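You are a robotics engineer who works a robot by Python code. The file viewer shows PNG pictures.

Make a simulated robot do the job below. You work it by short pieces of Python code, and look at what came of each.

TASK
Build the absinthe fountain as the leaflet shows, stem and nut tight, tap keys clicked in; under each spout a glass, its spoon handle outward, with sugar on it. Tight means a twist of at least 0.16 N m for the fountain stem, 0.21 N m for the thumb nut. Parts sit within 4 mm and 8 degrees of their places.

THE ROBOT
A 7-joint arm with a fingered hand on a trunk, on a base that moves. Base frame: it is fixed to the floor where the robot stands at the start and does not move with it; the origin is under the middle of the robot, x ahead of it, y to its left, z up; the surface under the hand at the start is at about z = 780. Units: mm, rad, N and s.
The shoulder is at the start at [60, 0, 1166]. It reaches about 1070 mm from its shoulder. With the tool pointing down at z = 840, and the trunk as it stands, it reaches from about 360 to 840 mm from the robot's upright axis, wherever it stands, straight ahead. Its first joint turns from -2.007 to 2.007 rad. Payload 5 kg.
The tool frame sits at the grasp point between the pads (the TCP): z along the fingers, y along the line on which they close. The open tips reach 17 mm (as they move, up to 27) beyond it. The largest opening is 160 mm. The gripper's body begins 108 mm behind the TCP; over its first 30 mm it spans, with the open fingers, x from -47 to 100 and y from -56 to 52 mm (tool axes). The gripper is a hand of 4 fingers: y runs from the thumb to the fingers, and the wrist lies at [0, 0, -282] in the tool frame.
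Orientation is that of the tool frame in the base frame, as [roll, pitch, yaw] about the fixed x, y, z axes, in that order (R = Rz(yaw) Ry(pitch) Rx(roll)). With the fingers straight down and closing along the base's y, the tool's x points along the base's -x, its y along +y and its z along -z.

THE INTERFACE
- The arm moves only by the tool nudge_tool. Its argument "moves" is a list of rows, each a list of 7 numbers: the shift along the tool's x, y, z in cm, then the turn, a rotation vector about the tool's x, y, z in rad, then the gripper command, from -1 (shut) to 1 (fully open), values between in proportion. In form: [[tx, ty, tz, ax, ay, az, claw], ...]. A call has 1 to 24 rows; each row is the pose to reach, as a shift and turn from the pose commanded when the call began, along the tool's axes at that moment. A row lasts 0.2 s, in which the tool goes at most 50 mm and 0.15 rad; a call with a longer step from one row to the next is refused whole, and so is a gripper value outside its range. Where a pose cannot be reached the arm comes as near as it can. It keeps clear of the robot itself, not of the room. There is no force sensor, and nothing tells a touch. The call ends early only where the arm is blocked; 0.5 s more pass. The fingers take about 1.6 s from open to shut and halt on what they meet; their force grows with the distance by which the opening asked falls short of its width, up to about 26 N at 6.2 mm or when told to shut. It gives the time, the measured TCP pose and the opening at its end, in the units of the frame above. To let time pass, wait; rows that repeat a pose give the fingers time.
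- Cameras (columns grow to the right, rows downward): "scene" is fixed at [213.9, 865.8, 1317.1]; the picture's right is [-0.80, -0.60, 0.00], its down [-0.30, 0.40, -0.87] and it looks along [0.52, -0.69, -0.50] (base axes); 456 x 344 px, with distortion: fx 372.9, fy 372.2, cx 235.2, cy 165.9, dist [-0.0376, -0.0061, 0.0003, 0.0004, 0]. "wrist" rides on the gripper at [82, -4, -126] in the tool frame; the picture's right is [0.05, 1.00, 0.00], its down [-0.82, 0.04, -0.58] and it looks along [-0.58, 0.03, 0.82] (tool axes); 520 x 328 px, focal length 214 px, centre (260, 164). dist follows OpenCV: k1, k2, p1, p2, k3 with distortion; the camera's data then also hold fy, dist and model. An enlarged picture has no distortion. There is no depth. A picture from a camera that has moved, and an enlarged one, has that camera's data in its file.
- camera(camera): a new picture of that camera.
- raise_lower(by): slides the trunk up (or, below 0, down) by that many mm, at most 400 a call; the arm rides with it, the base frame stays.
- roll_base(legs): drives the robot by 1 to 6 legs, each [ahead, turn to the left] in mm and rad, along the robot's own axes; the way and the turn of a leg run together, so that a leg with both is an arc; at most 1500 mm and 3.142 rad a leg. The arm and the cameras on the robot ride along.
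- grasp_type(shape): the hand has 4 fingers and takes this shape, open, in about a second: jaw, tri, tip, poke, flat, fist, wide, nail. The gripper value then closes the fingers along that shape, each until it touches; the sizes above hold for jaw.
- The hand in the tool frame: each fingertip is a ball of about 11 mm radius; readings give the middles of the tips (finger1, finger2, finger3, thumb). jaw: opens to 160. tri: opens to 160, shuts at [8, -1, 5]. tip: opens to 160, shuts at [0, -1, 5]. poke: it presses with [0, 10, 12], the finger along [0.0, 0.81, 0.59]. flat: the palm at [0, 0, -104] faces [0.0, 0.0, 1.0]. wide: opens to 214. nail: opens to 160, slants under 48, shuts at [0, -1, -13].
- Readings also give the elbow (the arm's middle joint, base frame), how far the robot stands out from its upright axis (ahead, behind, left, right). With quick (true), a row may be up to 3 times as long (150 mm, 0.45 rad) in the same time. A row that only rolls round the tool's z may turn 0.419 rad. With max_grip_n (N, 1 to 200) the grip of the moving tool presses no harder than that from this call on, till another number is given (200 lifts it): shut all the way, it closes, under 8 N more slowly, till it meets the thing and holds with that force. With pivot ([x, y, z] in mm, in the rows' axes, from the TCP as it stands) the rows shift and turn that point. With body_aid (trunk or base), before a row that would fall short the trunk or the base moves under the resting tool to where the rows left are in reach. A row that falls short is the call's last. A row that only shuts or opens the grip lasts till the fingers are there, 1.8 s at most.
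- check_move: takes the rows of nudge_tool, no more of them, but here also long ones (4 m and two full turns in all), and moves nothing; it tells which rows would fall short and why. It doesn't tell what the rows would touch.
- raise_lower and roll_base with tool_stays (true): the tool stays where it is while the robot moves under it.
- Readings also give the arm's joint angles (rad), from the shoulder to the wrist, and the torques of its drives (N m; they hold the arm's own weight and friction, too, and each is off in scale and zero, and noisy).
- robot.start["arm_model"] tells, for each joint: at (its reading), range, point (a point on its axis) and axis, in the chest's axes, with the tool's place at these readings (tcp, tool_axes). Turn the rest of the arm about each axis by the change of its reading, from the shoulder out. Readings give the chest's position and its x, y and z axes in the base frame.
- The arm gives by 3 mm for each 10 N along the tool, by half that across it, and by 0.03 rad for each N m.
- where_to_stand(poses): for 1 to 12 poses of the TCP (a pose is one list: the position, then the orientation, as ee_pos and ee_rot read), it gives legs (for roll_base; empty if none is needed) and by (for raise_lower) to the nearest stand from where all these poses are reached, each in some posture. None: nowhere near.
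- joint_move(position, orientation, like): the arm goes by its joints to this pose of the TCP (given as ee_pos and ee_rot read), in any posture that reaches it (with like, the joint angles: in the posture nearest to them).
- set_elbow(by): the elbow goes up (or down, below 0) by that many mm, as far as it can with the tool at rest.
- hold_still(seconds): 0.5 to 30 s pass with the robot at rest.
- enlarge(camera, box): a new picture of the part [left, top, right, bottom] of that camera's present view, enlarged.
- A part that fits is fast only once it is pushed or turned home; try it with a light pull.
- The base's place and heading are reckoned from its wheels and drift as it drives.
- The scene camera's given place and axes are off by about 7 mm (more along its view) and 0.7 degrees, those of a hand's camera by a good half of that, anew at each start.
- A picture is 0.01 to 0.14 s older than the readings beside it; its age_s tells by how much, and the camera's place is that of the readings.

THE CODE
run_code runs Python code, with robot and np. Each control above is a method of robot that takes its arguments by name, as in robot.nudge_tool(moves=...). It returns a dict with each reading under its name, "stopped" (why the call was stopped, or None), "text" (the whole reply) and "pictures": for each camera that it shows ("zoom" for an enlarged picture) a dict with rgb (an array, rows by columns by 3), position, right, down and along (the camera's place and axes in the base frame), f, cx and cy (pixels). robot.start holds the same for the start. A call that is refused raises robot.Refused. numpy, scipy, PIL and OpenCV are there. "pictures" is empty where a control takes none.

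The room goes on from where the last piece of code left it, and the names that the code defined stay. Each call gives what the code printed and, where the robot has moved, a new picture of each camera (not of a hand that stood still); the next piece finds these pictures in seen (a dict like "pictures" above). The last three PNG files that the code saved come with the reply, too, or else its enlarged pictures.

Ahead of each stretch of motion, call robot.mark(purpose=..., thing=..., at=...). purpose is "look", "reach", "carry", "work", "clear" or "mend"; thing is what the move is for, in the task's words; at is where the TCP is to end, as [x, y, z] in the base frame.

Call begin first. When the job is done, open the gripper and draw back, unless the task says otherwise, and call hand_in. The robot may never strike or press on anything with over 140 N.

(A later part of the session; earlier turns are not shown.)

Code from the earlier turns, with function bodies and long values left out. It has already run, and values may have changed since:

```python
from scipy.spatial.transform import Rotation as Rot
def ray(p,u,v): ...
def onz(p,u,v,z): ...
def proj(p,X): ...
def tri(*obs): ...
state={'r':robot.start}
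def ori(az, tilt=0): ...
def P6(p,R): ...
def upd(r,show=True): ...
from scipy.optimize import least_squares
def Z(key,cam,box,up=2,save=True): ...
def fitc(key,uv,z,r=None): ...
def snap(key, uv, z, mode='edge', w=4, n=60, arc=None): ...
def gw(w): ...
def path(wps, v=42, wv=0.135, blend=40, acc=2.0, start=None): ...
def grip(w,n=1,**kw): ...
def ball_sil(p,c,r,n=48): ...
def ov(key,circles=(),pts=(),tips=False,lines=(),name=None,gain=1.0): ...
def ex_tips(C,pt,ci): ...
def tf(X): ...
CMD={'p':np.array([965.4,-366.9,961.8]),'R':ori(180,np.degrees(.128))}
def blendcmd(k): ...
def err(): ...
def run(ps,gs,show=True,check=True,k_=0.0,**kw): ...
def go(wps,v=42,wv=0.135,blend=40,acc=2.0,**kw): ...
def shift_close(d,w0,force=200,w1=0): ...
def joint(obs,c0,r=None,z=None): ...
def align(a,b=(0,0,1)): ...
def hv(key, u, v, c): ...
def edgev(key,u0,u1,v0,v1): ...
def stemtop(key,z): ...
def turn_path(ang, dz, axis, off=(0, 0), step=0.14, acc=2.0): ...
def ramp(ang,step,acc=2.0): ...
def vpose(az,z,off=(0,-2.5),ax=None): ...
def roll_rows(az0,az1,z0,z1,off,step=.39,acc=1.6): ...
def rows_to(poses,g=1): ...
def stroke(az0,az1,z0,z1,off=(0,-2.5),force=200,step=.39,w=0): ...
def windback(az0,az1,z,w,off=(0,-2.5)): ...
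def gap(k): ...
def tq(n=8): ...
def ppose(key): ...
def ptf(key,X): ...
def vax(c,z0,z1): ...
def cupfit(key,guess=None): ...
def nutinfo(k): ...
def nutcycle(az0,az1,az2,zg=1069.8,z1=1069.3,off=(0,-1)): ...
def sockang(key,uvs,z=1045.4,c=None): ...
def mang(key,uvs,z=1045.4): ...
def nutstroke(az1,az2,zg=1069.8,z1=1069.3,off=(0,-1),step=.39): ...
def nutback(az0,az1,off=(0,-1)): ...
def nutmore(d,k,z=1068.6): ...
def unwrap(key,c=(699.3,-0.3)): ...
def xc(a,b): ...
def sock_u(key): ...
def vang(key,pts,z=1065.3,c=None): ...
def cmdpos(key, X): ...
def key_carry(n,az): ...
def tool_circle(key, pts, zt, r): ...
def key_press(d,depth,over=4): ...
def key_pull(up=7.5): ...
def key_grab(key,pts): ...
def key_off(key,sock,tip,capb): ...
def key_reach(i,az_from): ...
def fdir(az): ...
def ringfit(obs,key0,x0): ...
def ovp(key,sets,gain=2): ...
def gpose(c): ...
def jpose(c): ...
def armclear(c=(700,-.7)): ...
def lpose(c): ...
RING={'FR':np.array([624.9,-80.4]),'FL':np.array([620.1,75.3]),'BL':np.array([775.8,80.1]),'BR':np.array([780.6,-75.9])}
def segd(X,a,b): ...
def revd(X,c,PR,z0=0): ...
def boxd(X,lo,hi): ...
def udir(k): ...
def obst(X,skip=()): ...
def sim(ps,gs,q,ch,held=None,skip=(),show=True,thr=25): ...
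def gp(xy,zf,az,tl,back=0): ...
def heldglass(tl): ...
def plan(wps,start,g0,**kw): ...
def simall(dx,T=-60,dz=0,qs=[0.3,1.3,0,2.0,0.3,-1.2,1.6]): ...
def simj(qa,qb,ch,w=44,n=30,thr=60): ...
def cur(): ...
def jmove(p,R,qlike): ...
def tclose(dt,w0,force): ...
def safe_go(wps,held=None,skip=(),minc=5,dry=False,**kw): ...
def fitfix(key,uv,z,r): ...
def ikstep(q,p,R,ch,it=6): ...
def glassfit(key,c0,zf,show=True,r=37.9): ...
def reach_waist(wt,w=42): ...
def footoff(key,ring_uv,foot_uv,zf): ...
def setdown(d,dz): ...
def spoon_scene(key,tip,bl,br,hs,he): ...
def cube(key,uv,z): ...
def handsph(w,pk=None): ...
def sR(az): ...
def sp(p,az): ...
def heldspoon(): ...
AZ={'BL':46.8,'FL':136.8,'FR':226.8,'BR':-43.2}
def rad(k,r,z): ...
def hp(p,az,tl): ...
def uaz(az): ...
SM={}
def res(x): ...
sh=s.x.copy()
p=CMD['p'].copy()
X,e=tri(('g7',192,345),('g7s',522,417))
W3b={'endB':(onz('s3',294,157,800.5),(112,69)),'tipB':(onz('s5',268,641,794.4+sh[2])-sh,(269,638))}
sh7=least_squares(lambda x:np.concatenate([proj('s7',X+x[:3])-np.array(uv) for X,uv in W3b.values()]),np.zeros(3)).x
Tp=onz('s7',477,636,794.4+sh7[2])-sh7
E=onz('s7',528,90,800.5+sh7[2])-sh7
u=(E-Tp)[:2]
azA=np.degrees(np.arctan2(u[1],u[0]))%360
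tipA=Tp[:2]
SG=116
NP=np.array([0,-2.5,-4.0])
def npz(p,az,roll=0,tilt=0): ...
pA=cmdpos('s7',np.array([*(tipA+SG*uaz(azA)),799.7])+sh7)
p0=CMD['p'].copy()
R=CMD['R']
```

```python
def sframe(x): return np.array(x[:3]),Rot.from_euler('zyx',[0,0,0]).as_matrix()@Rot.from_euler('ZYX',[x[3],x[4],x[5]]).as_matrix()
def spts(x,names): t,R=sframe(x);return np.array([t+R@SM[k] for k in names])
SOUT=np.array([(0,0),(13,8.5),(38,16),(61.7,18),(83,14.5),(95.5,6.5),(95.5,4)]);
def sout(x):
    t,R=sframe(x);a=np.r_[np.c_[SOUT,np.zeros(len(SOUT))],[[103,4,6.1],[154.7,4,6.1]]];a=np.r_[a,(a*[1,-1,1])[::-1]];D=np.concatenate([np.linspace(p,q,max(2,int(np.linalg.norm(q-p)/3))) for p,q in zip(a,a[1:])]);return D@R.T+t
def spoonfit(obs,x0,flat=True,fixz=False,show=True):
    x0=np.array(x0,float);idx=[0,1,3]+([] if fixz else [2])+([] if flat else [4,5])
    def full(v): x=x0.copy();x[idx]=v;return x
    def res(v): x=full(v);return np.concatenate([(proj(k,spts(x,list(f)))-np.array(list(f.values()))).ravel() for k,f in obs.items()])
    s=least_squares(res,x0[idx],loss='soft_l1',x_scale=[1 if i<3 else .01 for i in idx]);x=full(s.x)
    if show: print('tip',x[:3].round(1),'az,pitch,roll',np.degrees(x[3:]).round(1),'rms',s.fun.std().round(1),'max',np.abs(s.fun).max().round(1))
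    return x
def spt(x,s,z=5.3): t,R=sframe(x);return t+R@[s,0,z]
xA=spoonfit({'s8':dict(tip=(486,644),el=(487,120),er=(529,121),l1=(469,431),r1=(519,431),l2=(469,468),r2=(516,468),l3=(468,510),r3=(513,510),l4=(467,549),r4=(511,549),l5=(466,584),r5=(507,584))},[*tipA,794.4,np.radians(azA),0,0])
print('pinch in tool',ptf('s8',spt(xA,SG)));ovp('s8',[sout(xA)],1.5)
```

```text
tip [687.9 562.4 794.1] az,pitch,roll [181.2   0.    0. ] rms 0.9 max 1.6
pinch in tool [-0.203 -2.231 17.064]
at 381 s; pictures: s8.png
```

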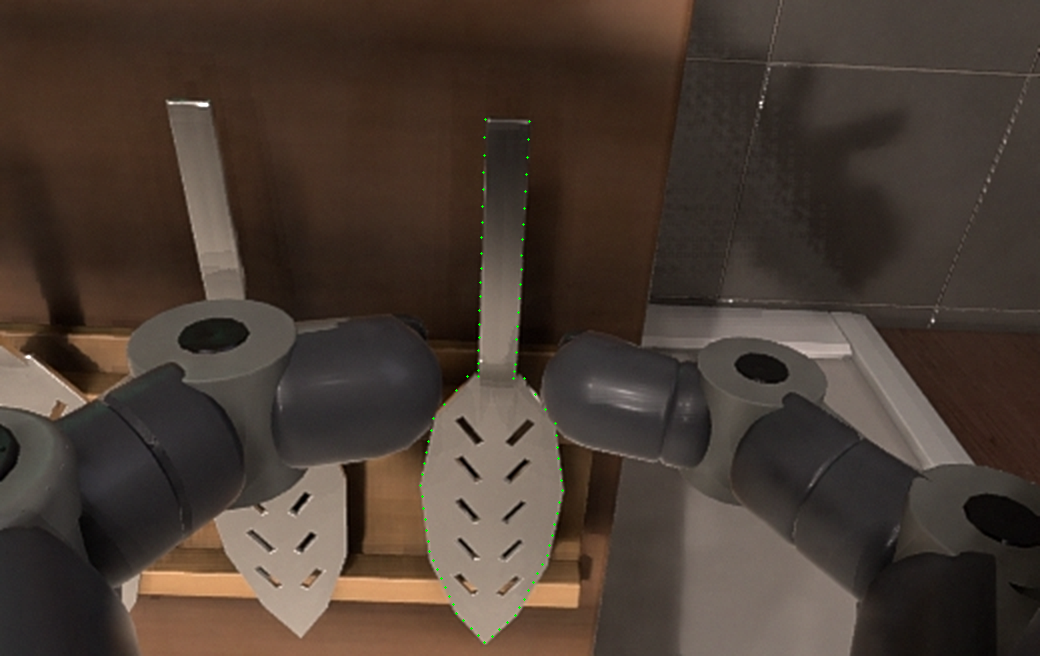

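```python
p0=CMD['p'].copy();R=CMD['R']
run([(p0+[0,0.2,-z],R) for z in(4,10,16,20,21.1)],[gw(11)]*5)
Z('s9','wrist',[190,55,330,235]);ov('s9',tips=True,gain=1.5);Z('s9s','scene',[140,262,196,304]);ov('s9s',gain=2.2)
```

```text
t 382.0 stop None pos [574.2 563.6 793.8] rot [3.14, -0.003, -3.123] w 10.8 
 q [-0.915, 1.492, 0.033, 0.831, -0.295, 0.958, -0.899] tq [0.17, -33.09, 0.29, -9.86, 0.02, -0.17, 0.22] 
 tips [[29.7, 123.6, -12.1], [-0.2, 16.4, -12.4], [-29.5, 125.3, -15.2], [0.2, -17.9, -14.1]] elbow [388.2, 308.5, 1315.9] chest [93.9, -0.6, 1324.2] base [91.9, -4.9, 0.0] out [548.0, 302.0, 704.0, 345.0]
 err [ 0.8  0.7 -1.7] [ 2.  3. -1.]
at 382 s; pictures: scene, wrist, s9.png, s9s.png
```

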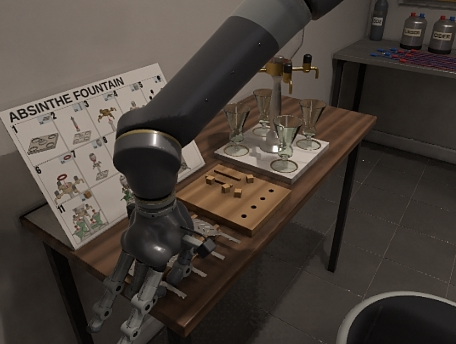

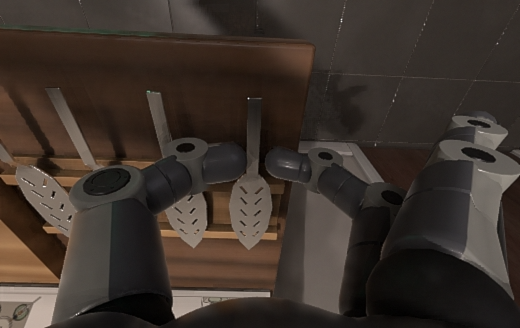

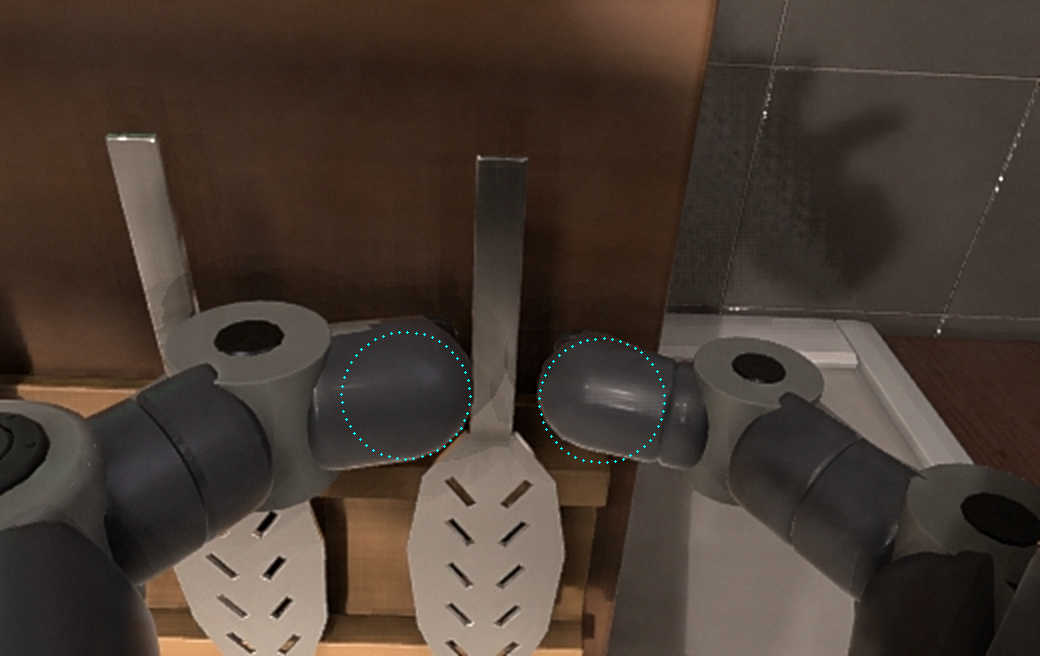

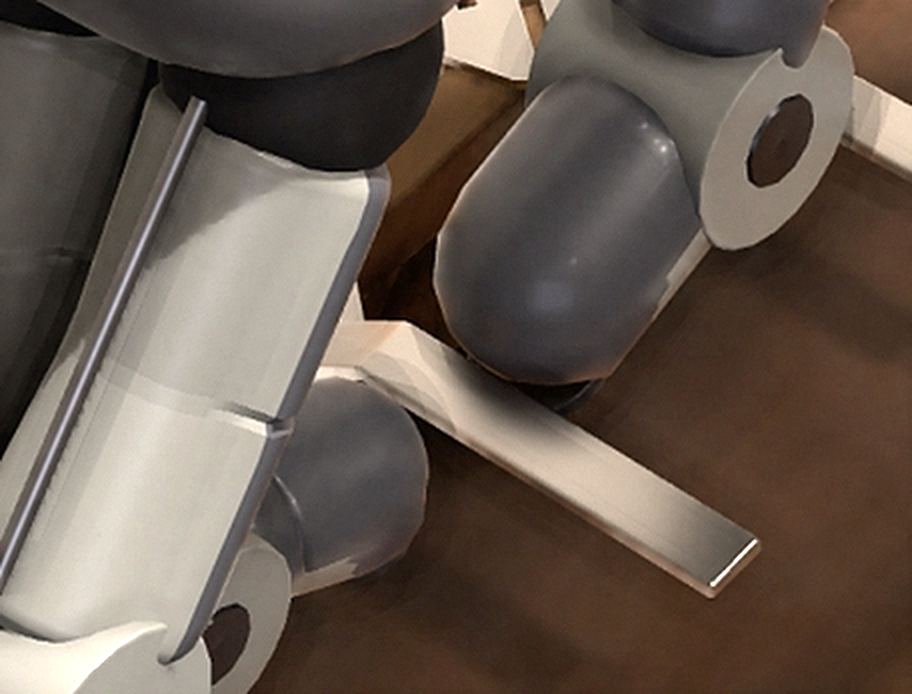

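```python
xA=spoonfit({'s9':dict(el=(477,157),er=(528,158),l1=(459,491),r1=(516,493),l2=(459,531),r2=(513,532),l3=(459,574),r3=(511,575),l4=(459,614),r4=(508,616),wl=(408,553),wr=(565,556))},xA)
pt=ptf('s9',spt(xA,SG));print('pinch in tool',pt)
```

```text
tip [688.9 562.8 793.6] az,pitch,roll [181.1   0.    0. ] rms 1.0 max 3.8
pinch in tool [ 0.652 -2.834 -5.746]
at 382 s; pictures: none, as the robot has not moved
```

```python
p=CMD['p']+[0,-0.3,1.3];run([(p,R)]*2,[gw(11),-1],max_grip_n=15)
Z('s10','wrist',[190,60,330,255]);ov('s10',gain=1.5);Z('s10s','scene',[140,262,196,304]);ov('s10s',gain=2.2)
```

```text
t 383.3 stop None pos [573.  563.4 795.9] rot [3.14, -0.003, -3.123] w 0.3 
 q [-0.915, 1.485, 0.033, 0.84, -0.295, 0.955, -0.897] tq [0.64, -32.47, -0.26, -10.31, 0.15, -0.12, 0.16] 
 tips [[29.7, 115.7, -5.9], [-0.5, 11.1, -12.3], [-29.8, 115.6, -7.6], [0.1, -12.6, -14.1]] elbow [390.6, 309.9, 1317.9] chest [93.8, -0.6, 1324.2] base [91.9, -4.9, 0.0] out [547.0, 302.0, 694.0, 345.0]
 err [-0.4  0.8 -0.9] [ 2.  3. -1.]
at 383 s; pictures: scene, wrist, s10.png, s10s.png
```

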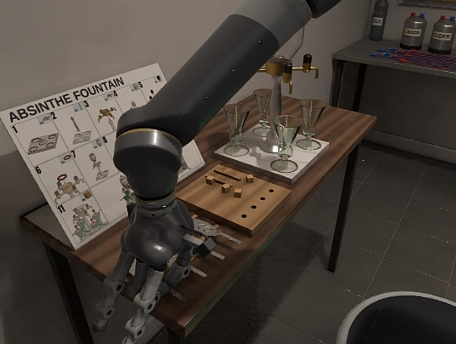

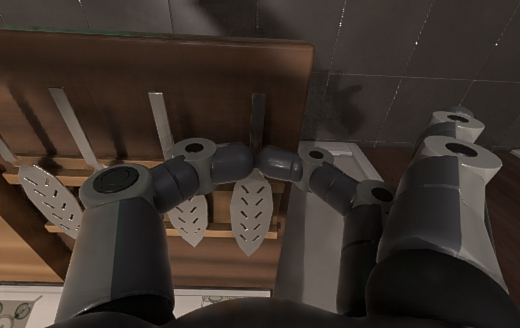

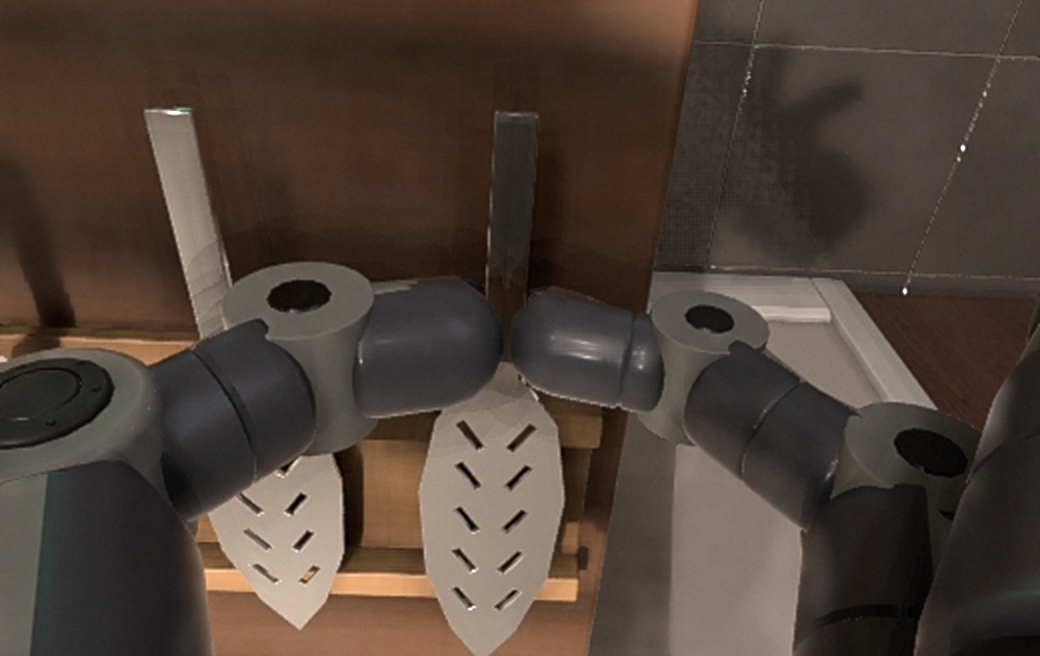

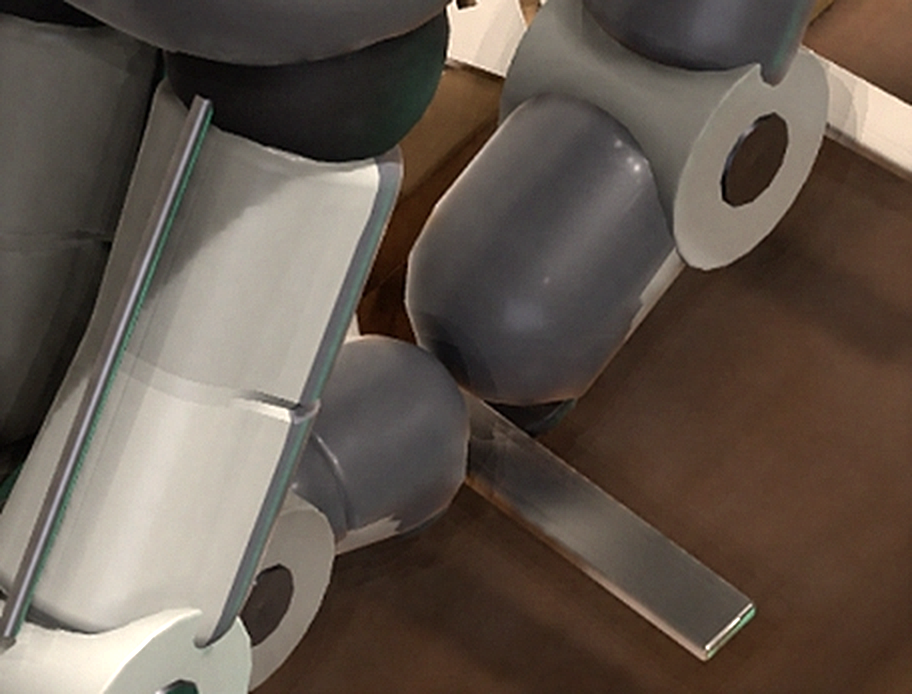

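```python
x=spoonfit({'s10':dict(el=(495,112),er=(539,113),l1=(470,435),r1=(522,438),l2=(469,475),r2=(519,477),l3=(467,520),r3=(515,521),l4=(465,561),r4=(511,562),l5=(464,598),r5=(507,600),wl=(419,496),wr=(565,499))},xA,flat=False)
print('pinch in tool',ptf('s10',spt(x,SG)),'end',spt(x,154))
X,e=tri(('s10',517,112),('s10s',729,627));print('end tri',X,e)
Z('s11','wrist',[235,125,285,175]);ov('s11',gain=2.5);Z('s11s','scene',[160,280,184,298]);ov('s11s',gain=3)
```

```text
tip [688.8 562.6 804.9] az,pitch,roll [180.5   6.1   1.6] rms 0.5 max 1.0
pinch in tool [ 0.952 -1.088 -1.308] end [535.11  561.499 793.742]
end tri [534.  561.1 792.1] [1.0, 1.0]
at 383 s; pictures: s11.png, s11s.png
```

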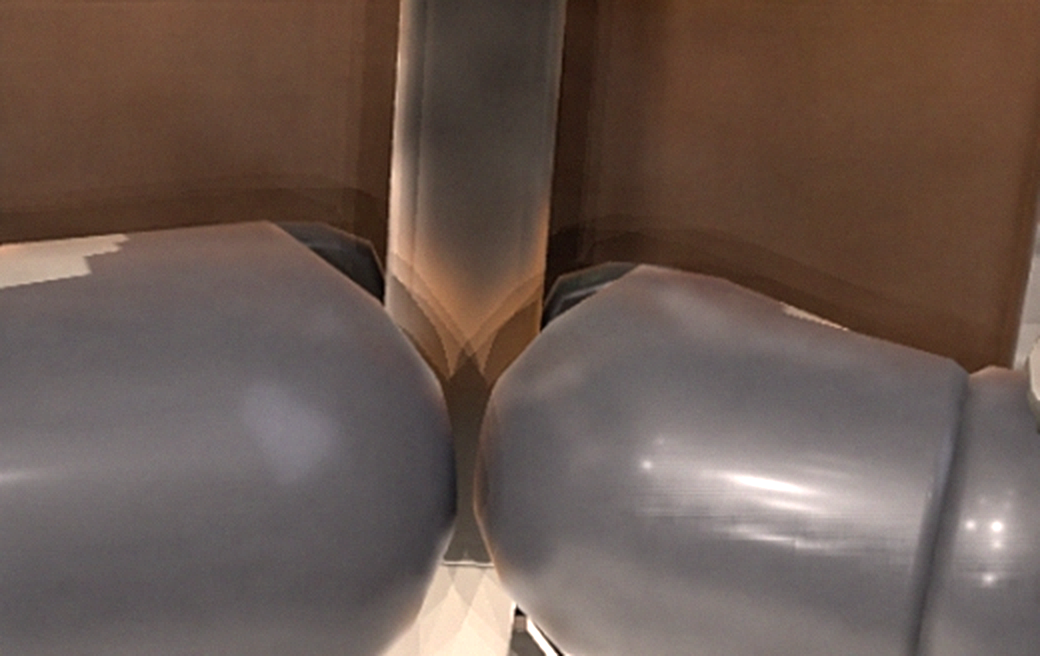

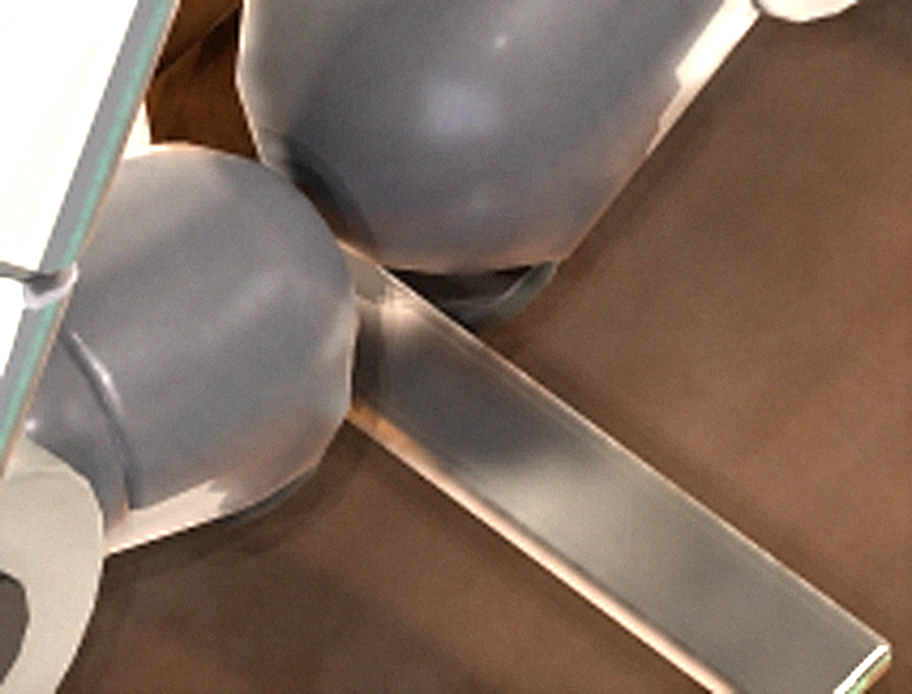

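```python
robot.mark(purpose='carry',thing='spoon',at=rad('BR',178,931).tolist())
p0=CMD['p'].copy()
run([(p0+[0,0,z],R) for z in(3,9,15,18)],[-1]*4)
Z('s12','wrist',[190,60,330,265]);ov('s12',gain=1.5);Z('s12s','scene',[110,235,210,310]);ov('s12s',gain=2.2)
```

```text
t 384.7 stop None pos [574.  563.2 814.1] rot [3.14, -0.003, -3.123] w 0.2 
 q [-0.913, 1.436, 0.035, 0.887, -0.297, 0.955, -0.895] tq [-0.24, -33.03, 0.84, -10.47, 0.19, -0.1, 0.24] 
 tips [[30.4, 117.7, -7.9], [-0.3, 9.2, -11.8], [-30.1, 112.2, -5.4], [0.2, -11.7, -14.3]] elbow [391.1, 306.6, 1336.9] chest [93.9, -0.5, 1324.2] base [91.9, -4.9, 0.0] out [547.0, 302.0, 694.0, 345.0]
 err [ 0.6  0.6 -0.7] [ 2.  3. -1.]
at 385 s; pictures: scene, wrist, s12.png, s12s.png
```

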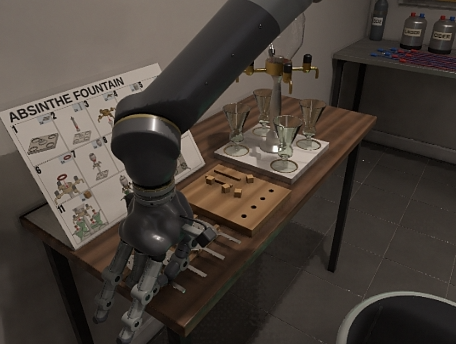

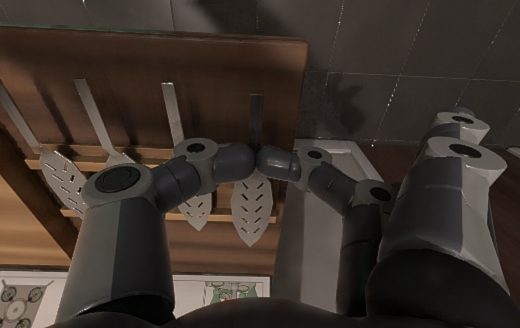

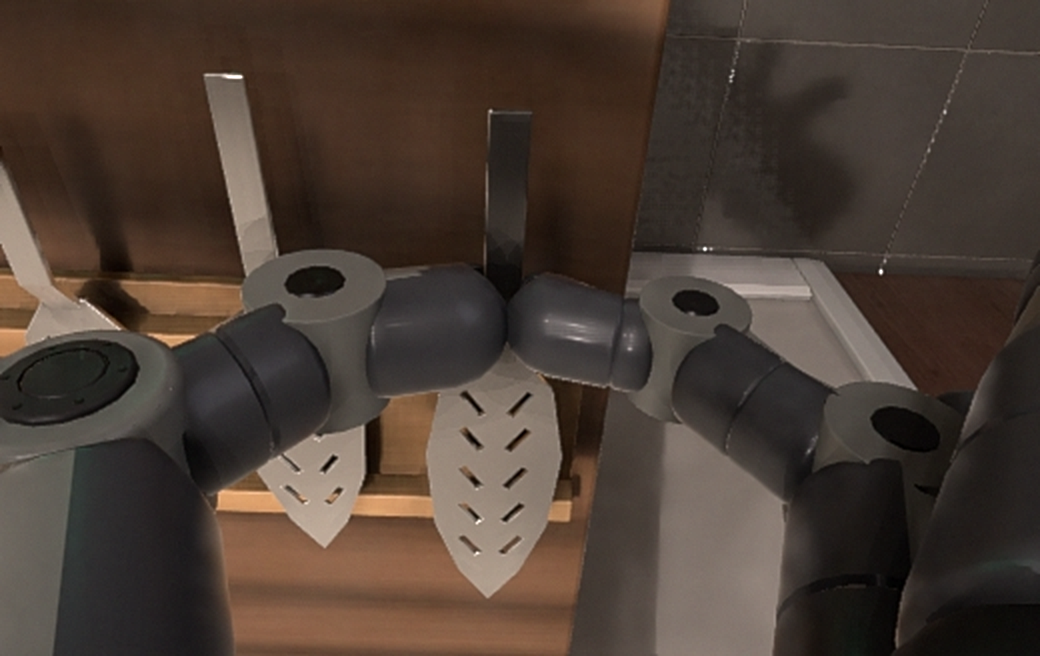

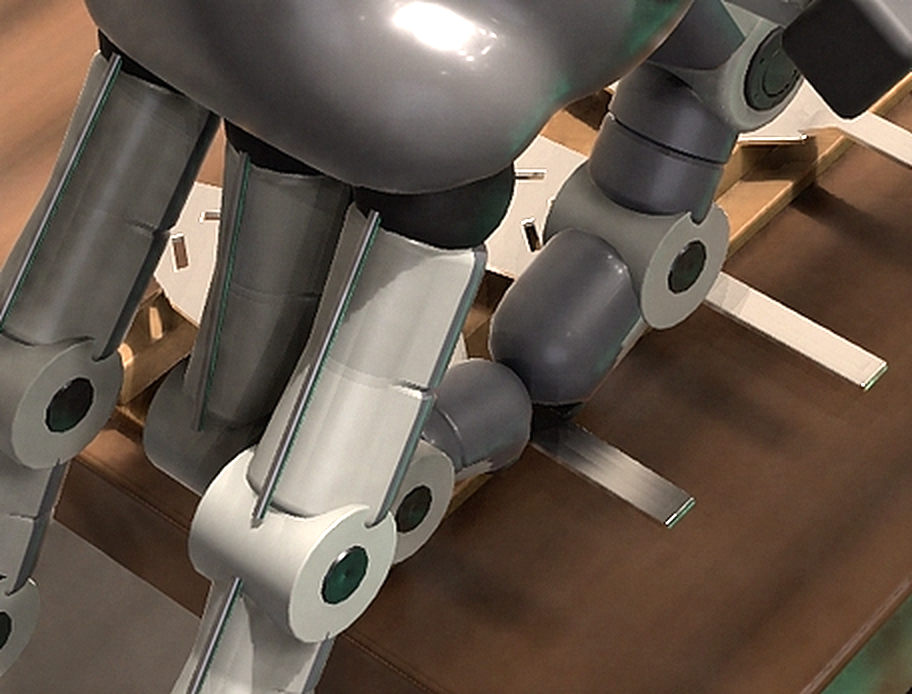

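```python
x=spoonfit({'s12':dict(tip=(488,598),el=(489,110),er=(531,112),l1=(472,403),r1=(521,404),l2=(471,438),r2=(518,440),l3=(471,477),r3=(515,478),l4=(470,512),r4=(512,514),l5=(469,545),r5=(510,546))},x+[0,0,15,0,0,0],flat=False)
print('pinch in tool',ptf('s12',spt(x,SG)),'end',spt(x,154))
Z('s11','wrist',[235,125,285,175]);ov('s11',gain=2.5);Z('s11s','scene',[158,272,182,290]);ov('s11s',gain=3)
```

```text
tip [688.9 563.4 813.2] az,pitch,roll [181.2   1.4   0.3] rms 0.4 max 1.0
pinch in tool [ 0.608 -1.958 -0.01 ] end [534.856 560.094 814.803]
at 385 s; pictures: s11.png, s11s.png
```

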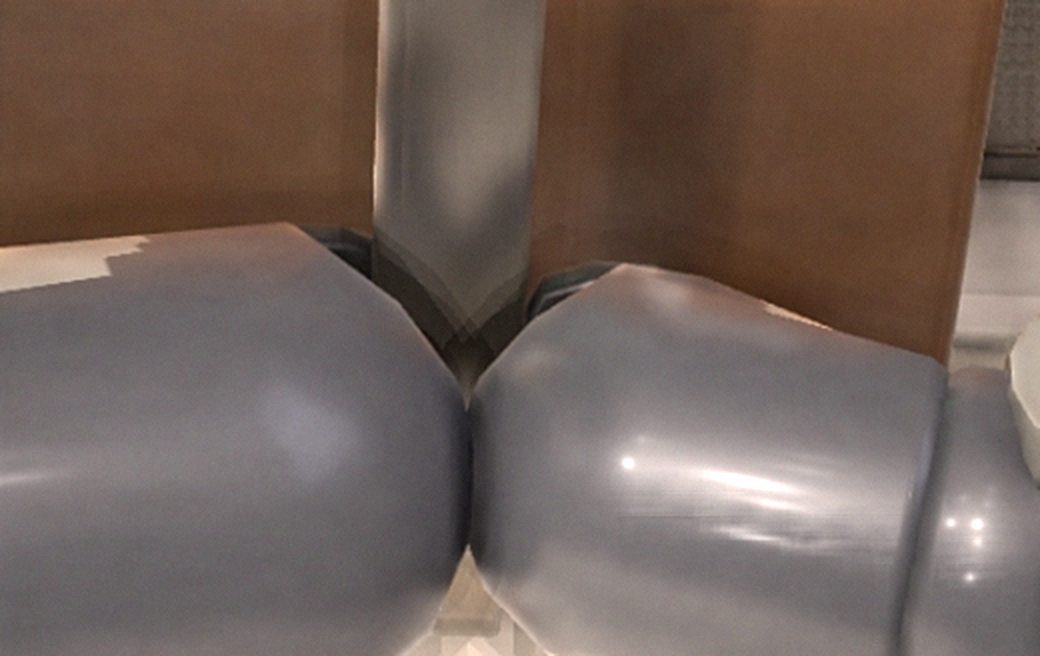

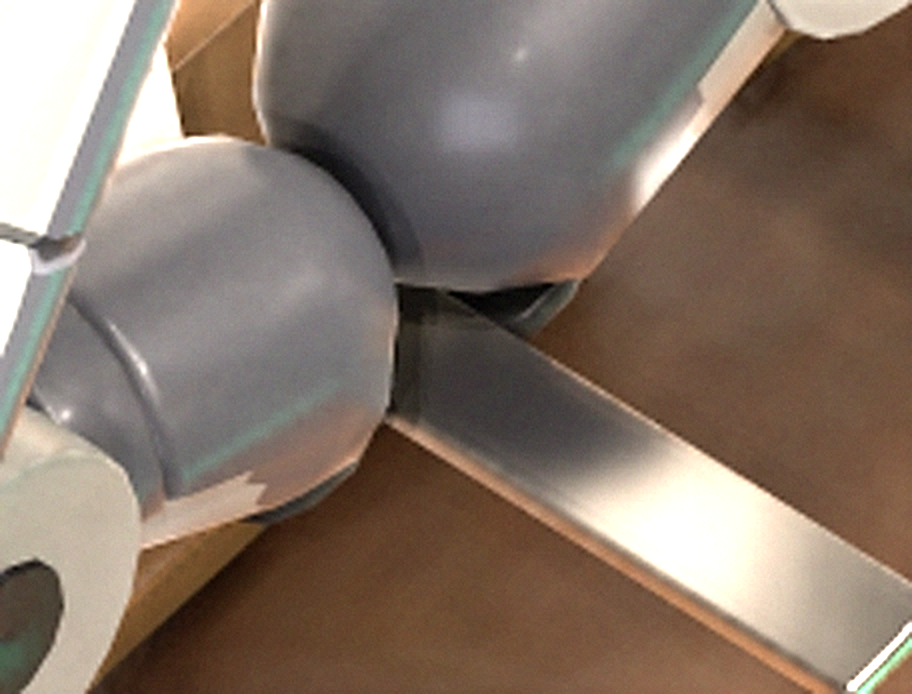

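```python
def inhand(key,x):
    pp,RR=ppose(key);t,Rs=sframe(x);return RR.T@(t-pp),RR.T@Rs
def spose(ih,tip,az,pitch=0):
    Rs=Rot.from_euler('ZYX',[az,pitch,0],degrees=True).as_matrix();R=Rs@ih[1].T;return np.array(tip,float)-R@ih[0],R
def heldsp(ih): return {'S':np.array([[*(ih[0]+ih[1]@[s_,y,0 if s_<100 else 6]),1.5] for s_,y in((0,0),(25,13),(25,-13),(60,18),(60,-18),(90,10),(90,-10),(154,0))]),'w':4}
ih=inhand('s12',x);ZR=929.3
GL={k:RING[k].copy() for k in RING}
def stip(k,dr=0,dz=0): a=np.radians(AZ[k]);return np.array([*(GL[k]+(-47.75+dr)*np.array([np.cos(a),np.sin(a)])),ZR+1.6+dz])
p0=CMD['p'].copy()
wps=[(p0+[5,-12,75],R,None),(*hp([690,370,975],125,0),None),(*hp([815,215,972],70,0),None),(*spose(ih,stip('BL',8,22),AZ['BL']+3),None),(*spose(ih,stip('BL',0,10),AZ['BL']),None)]
safe_go(wps,heldsp(ih),('rack',),dry=True,v=36,wv=0.125,blend=40,acc=2.5)
```

```text
rows 24 ikerr 0.0 limit margin [1.04 1.29 2.25 0.87 2.57 1.8  2.11] min|j6| 0.91 maxdq 0.08 
  qend [-0.36  1.11 -0.3   1.23  0.13  0.96  0.46] elbow [ 498.  118. 1461.] 
  near {'BL/held': (9, 23), 'leaflet/hand': (12, 19), 'BL/hand': (20, 23)}
every row is in reach
fingertips at the last pose, as now bent (base frame): [[929.0, 70.0, 956.0], [831.0, 121.0, 958.0], [884.0, 29.0, 951.0], [814.0, 136.0, 960.0]]
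at 385 s; pictures: scene, wrist
```

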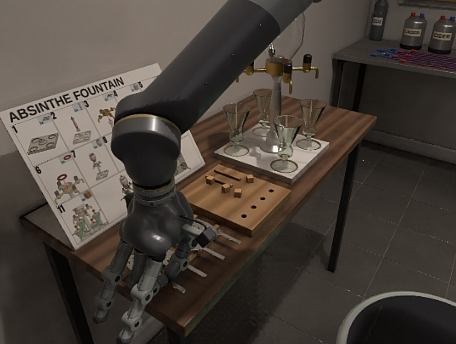

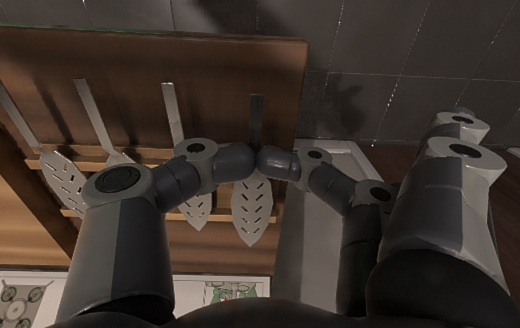

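```python
robot.mark(purpose='carry',thing='spoon',at=spose(ih,stip('BL'),AZ['BL'])[0].tolist())
wps=[(p0+[5,-12,75],R,None),(*hp([680,365,975],122,0),None),(*hp([795,205,982],66,0),None),(*spose(ih,stip('BL',0,25),AZ['BL']),None)]
safe_go(wps,heldsp(ih),('rack',),v=36,wv=0.125,blend=40,acc=2.5)
Z('t1','wrist',[190,60,330,265]);ov('t1',gain=1.5);Z('t1s','scene',[195,75,275,135]);ov('t1s',gain=1.6)
```

```text
rows 23 ikerr 0.0 limit margin [1.04 1.29 2.24 0.87 2.57 1.85 2.11] min|j6| 0.89 maxdq 0.09 
  qend [-0.37  1.09 -0.32  1.24  0.13  0.98  0.45] elbow [ 494.  119. 1470.] 
  near {'BL/held': (24, 22)}
t 389.7 stop None pos [822.5 128.3 962.1] rot [3.135, -0.026, 0.814] w 0.2 
 q [-0.459, 1.122, -0.475, 1.246, 0.298, 1.028, 0.342] tq [-0.91, -31.17, -6.76, -9.06, 0.04, -0.23, 0.2] 
 tips [[29.9, 117.8, -8.5], [-0.3, 9.2, -11.8], [-30.0, 112.9, -6.4], [0.2, -11.7, -14.3]] elbow [488.3, 144.9, 1458.0] chest [93.9, -1.8, 1326.1] base [91.9, -4.9, 0.0] out [854.0, 302.0, 345.0, 345.0]
 err [-1.   0.2  0.9] [ 1. -0. -2.]
at 390 s; pictures: scene, wrist, t1.png, t1s.png
```

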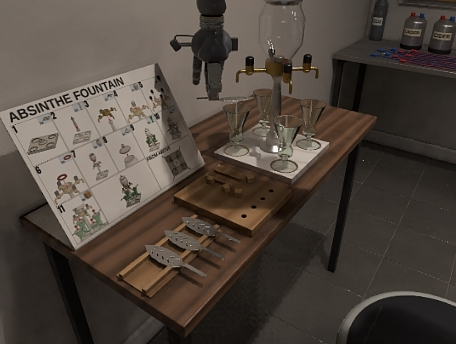

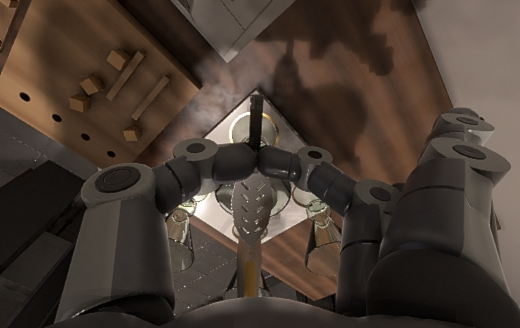

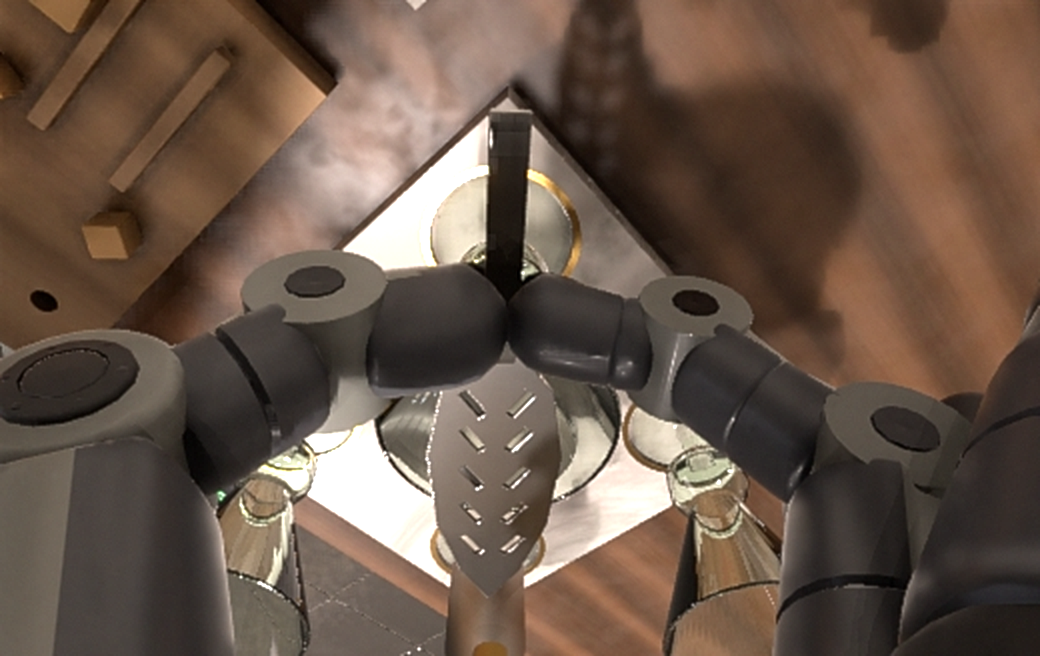

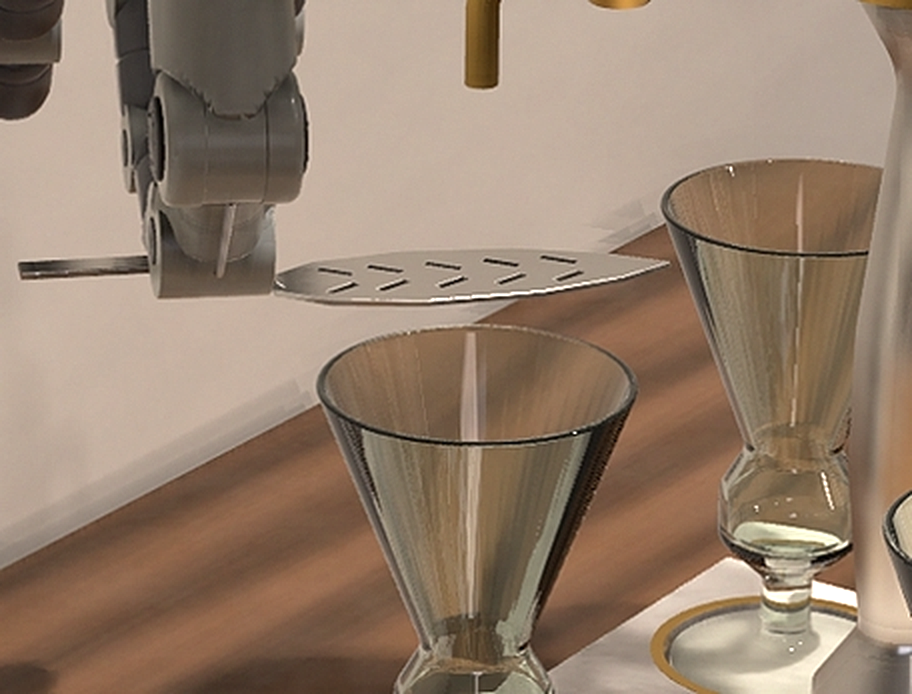

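```python
def ihx(key,ih):
    pp,RR=ppose(key);t=pp+RR@ih[0];return np.r_[t,Rot.from_matrix(RR@ih[1]).as_euler('ZYX')]
xw=ihx('t1',ih);print('spoon by wrist',xw[:3].round(1),np.degrees(xw[3:]).round(1))
cw=fitfix('t1',[(376,432),(619,432),(432,496),(555,498),(400,398),(392,468),(600,468)],ZR,38.0);print('rim by wrist',cw,fitc('t1',[(376,432),(619,432),(432,496),(555,498),(400,398),(392,468),(600,468)],ZR))
pts,cs=snap('t1s',[(318,383),(636,383),(478,324),(478,442),(360,422),(595,422)],ZR,mode='dark',w=5,arc=lambda u,v:v>365);cs=fitc('t1s',pts,ZR);print('rim by scene',cs)
u=np.r_[uaz(AZ['BL']),0];n=np.array([-u[1],u[0],0])
def onplane(key,uv,p,n): o,d=ray(key,*uv);return o+d*(((p-o)@n)/(d@n))
lat=(spt(xw,47.75,0)-np.r_[cw[:2],0])@n;print('lateral by wrist',lat,'radial by wrist',(spt(xw,47.75,0)-np.r_[cw[:2],0])@u)
c3=np.r_[cs[:2],ZR]+lat*n
for nm,uv,s_ in(('tip',(669,263),0),('end',(20,268),154.7)):
    X=onplane('t1s',uv,c3,n);print(nm,'radial error',(X-c3)@u-(s_-47.75),'z',X[2])
```

```text
spoon by wrist [742.9  45.3 956.8] [46.9 -0.   0. ]
rim by wrist [776.289  79.598 929.3    38.   ] [775.923  79.241 929.3    37.672]
rim by scene [773.66   81.087 929.3    37.811]
lateral by wrist 0.9172984579690319 radial by wrist -0.061052627737897096
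tip radial error 1.8109187433005687 z 957.2584765310357
end radial error 1.05025957832855 z 965.5402331457931
at 390 s; pictures: none, as the robot has not moved
```

```python
p0=CMD['p'].copy();R=CMD['R'];d=-0.8*u-0.9*n
run([(p0+d*min(1,k*2)+[0,0,-25.6*k],R) for k in(.2,.5,.8,.94,1)],[-1]*5)
Z('t2','wrist',[190,60,330,265]);ov('t2',gain=1.5);Z('t2s','scene',[195,85,261,135]);ov('t2s',gain=1.6)
```

```text
t 391.0 stop None pos [824.  126.8 936.1] rot [3.131, -0.024, 0.817] w 0.2 
 q [-0.447, 1.168, -0.459, 1.225, 0.316, 0.995, 0.347] tq [0.31, -30.73, -6.09, -9.63, -0.03, -0.24, 0.12] 
 tips [[29.9, 117.8, -8.5], [-0.3, 9.2, -11.8], [-30.0, 112.9, -6.4], [0.3, -12.7, -13.9]] elbow [495.3, 144.7, 1449.8] chest [93.9, -1.7, 1326.1] base [91.9, -4.9, 0.0] out [855.0, 302.0, 345.0, 345.0]
 err [ 0.4 -0.1  0.5] [-4. -2.  1.]
at 391 s; pictures: scene, wrist, t2.png, t2s.png
```

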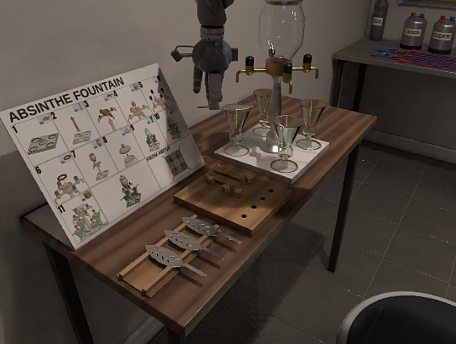

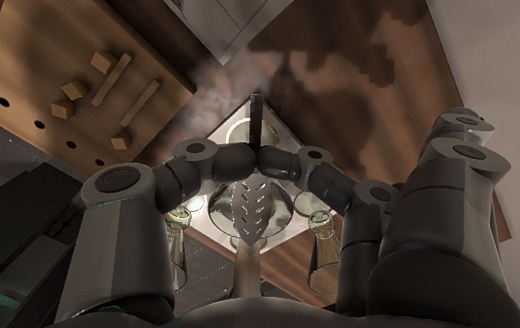

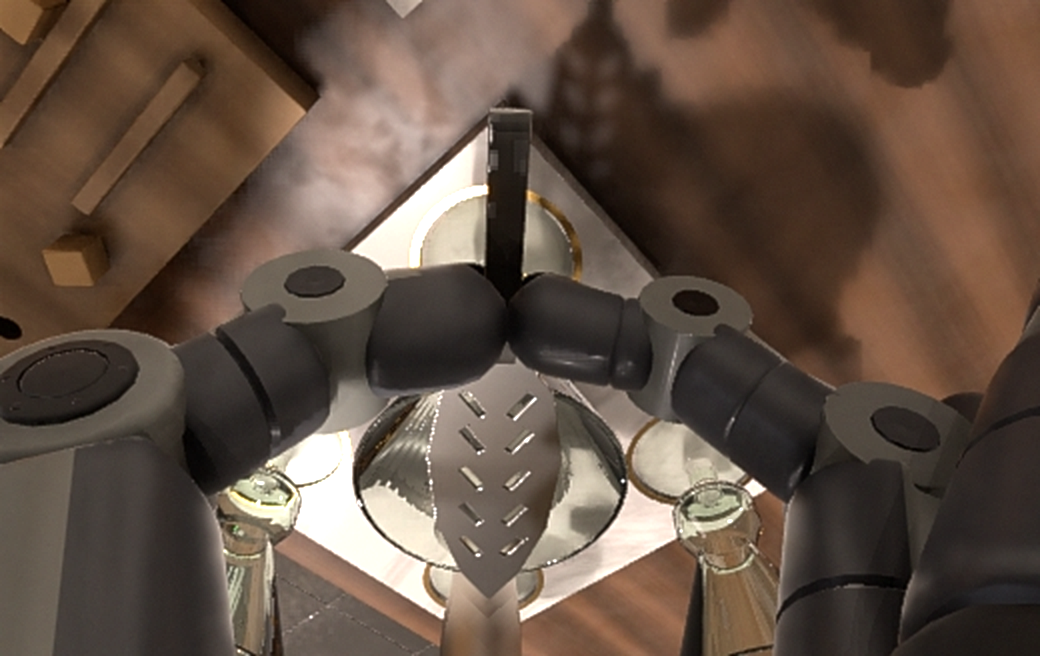

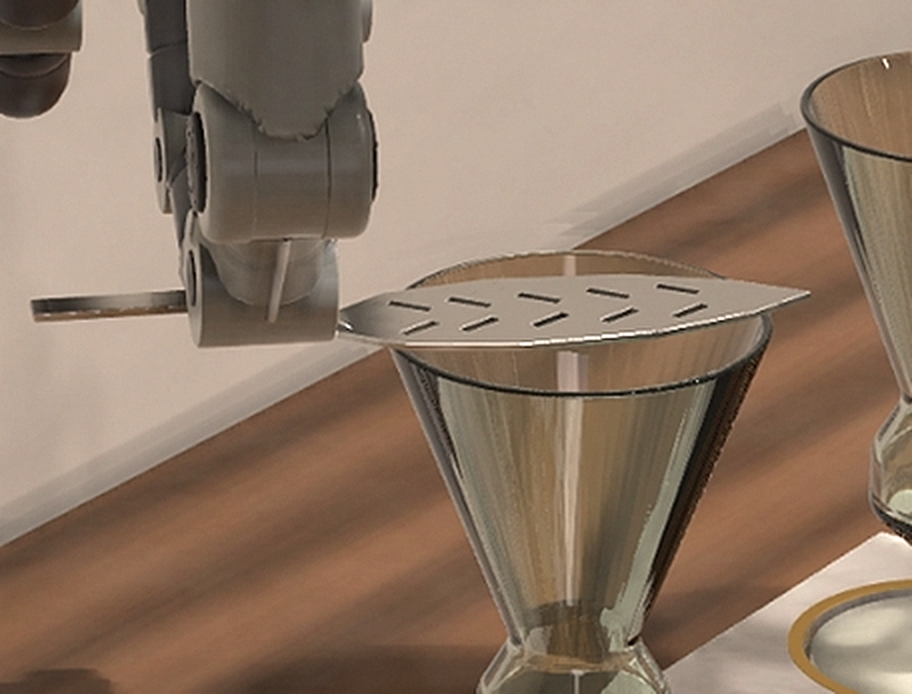

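```python
robot.mark(purpose='clear',thing='spoon',at=(CMD['p']+[15,15,40]).tolist())
grip(13)
Z('t3','wrist',[190,60,330,265]);ov('t3',gain=1.5);Z('t3s','scene',[195,85,261,135]);ov('t3s',gain=1.6)
```

```text
t 392.4 stop None pos [823.9 126.8 936. ] rot [3.131, -0.024, 0.817] w 13.1 
 q [-0.447, 1.168, -0.459, 1.225, 0.318, 0.993, 0.347] tq [-0.32, -30.34, -5.72, -8.76, 0.03, -0.12, 0.16] 
 tips [[29.4, 123.8, -13.3], [-0.8, 17.5, -12.1], [-29.7, 125.0, -15.0], [-0.3, -20.1, -13.7]] elbow [494.1, 143.8, 1443.8] chest [93.9, -1.7, 1326.1] base [91.9, -4.9, 0.0] out [859.0, 302.0, 345.0, 345.0]
at 392 s; pictures: scene, wrist, t3.png, t3s.png
```

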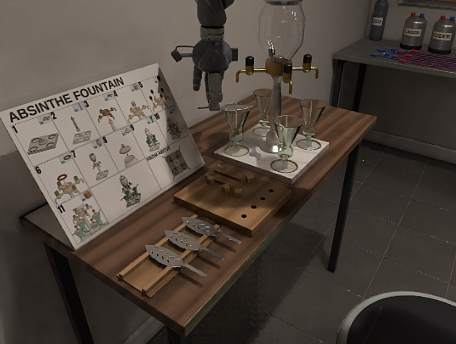

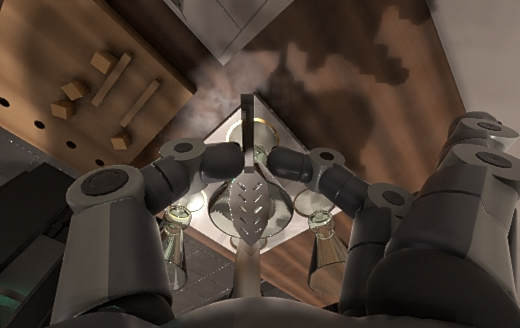

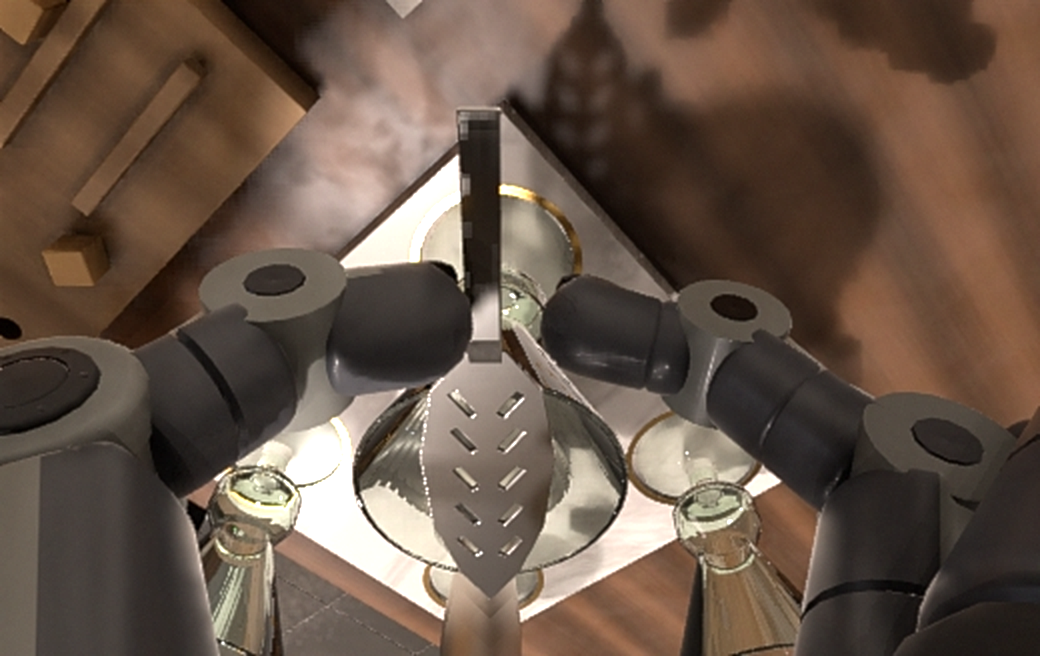

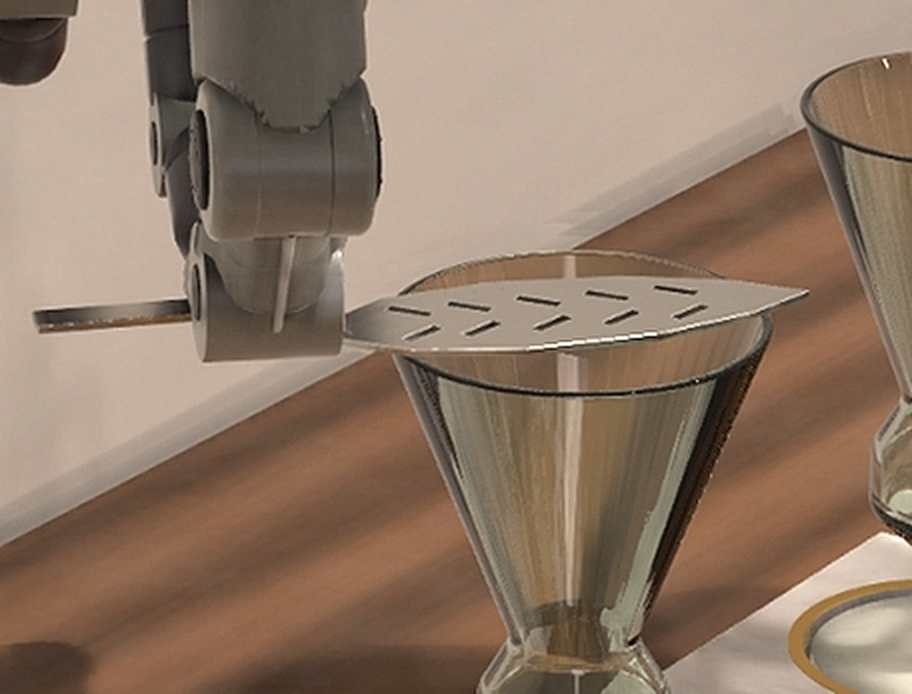

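```python
def spoon_report(key,feats,rimuv,k,x0):
    x=spoonfit({key:feats},x0);zr=x[2]-1.6;c=fitfix(key,rimuv,zr,37.8)
    u=np.r_[uaz(AZ[k]),0];n=np.array([-u[1],u[0],0]);c3=np.r_[c[:2],0]
    for s_ in(0,47.75,62,77,154.7):
        d=spt(x,s_,0)-c3-(s_-47.75)*u;print(' s',s_,'radial',(d@u).round(1),'lateral',(d@n).round(1))
    print('az error',((np.degrees(x[3])-AZ[k]+180)%360-180).round(1),'rim',c,'handle in tool',ptf(key,spt(x,SG)));return x
x=spoon_report('t3',dict(tip=(491,597),el=(458,108),er=(500,108),l1=(462,404),r1=(511,404),l2=(463,439),r2=(512,439),l3=(465,477),r3=(511,478),l4=(468,513),r4=(510,513),l5=(469,546),r5=(510,545)),[(353,478),(627,478),(430,560),(545,562),(385,530),(600,528),(385,418),(600,415)],'BL',[743,45,931,np.radians(45),0,0])
```

```text
tip [744.8  43.7 932.6] az,pitch,roll [49.3  0.   0. ] rms 0.7 max 2.1
 s 0 radial -2.3 lateral -1.6
 s 47.75 radial -2.4 lateral 0.5
 s 62 radial -2.4 lateral 1.1
 s 77 radial -2.4 lateral 1.8
 s 154.7 radial -2.5 lateral 5.1
az error 2.5 rim [777.941  81.239 930.998  37.8  ] handle in tool [ 1.102 -5.93  -0.748]
at 392 s; pictures: none, as the robot has not moved
```

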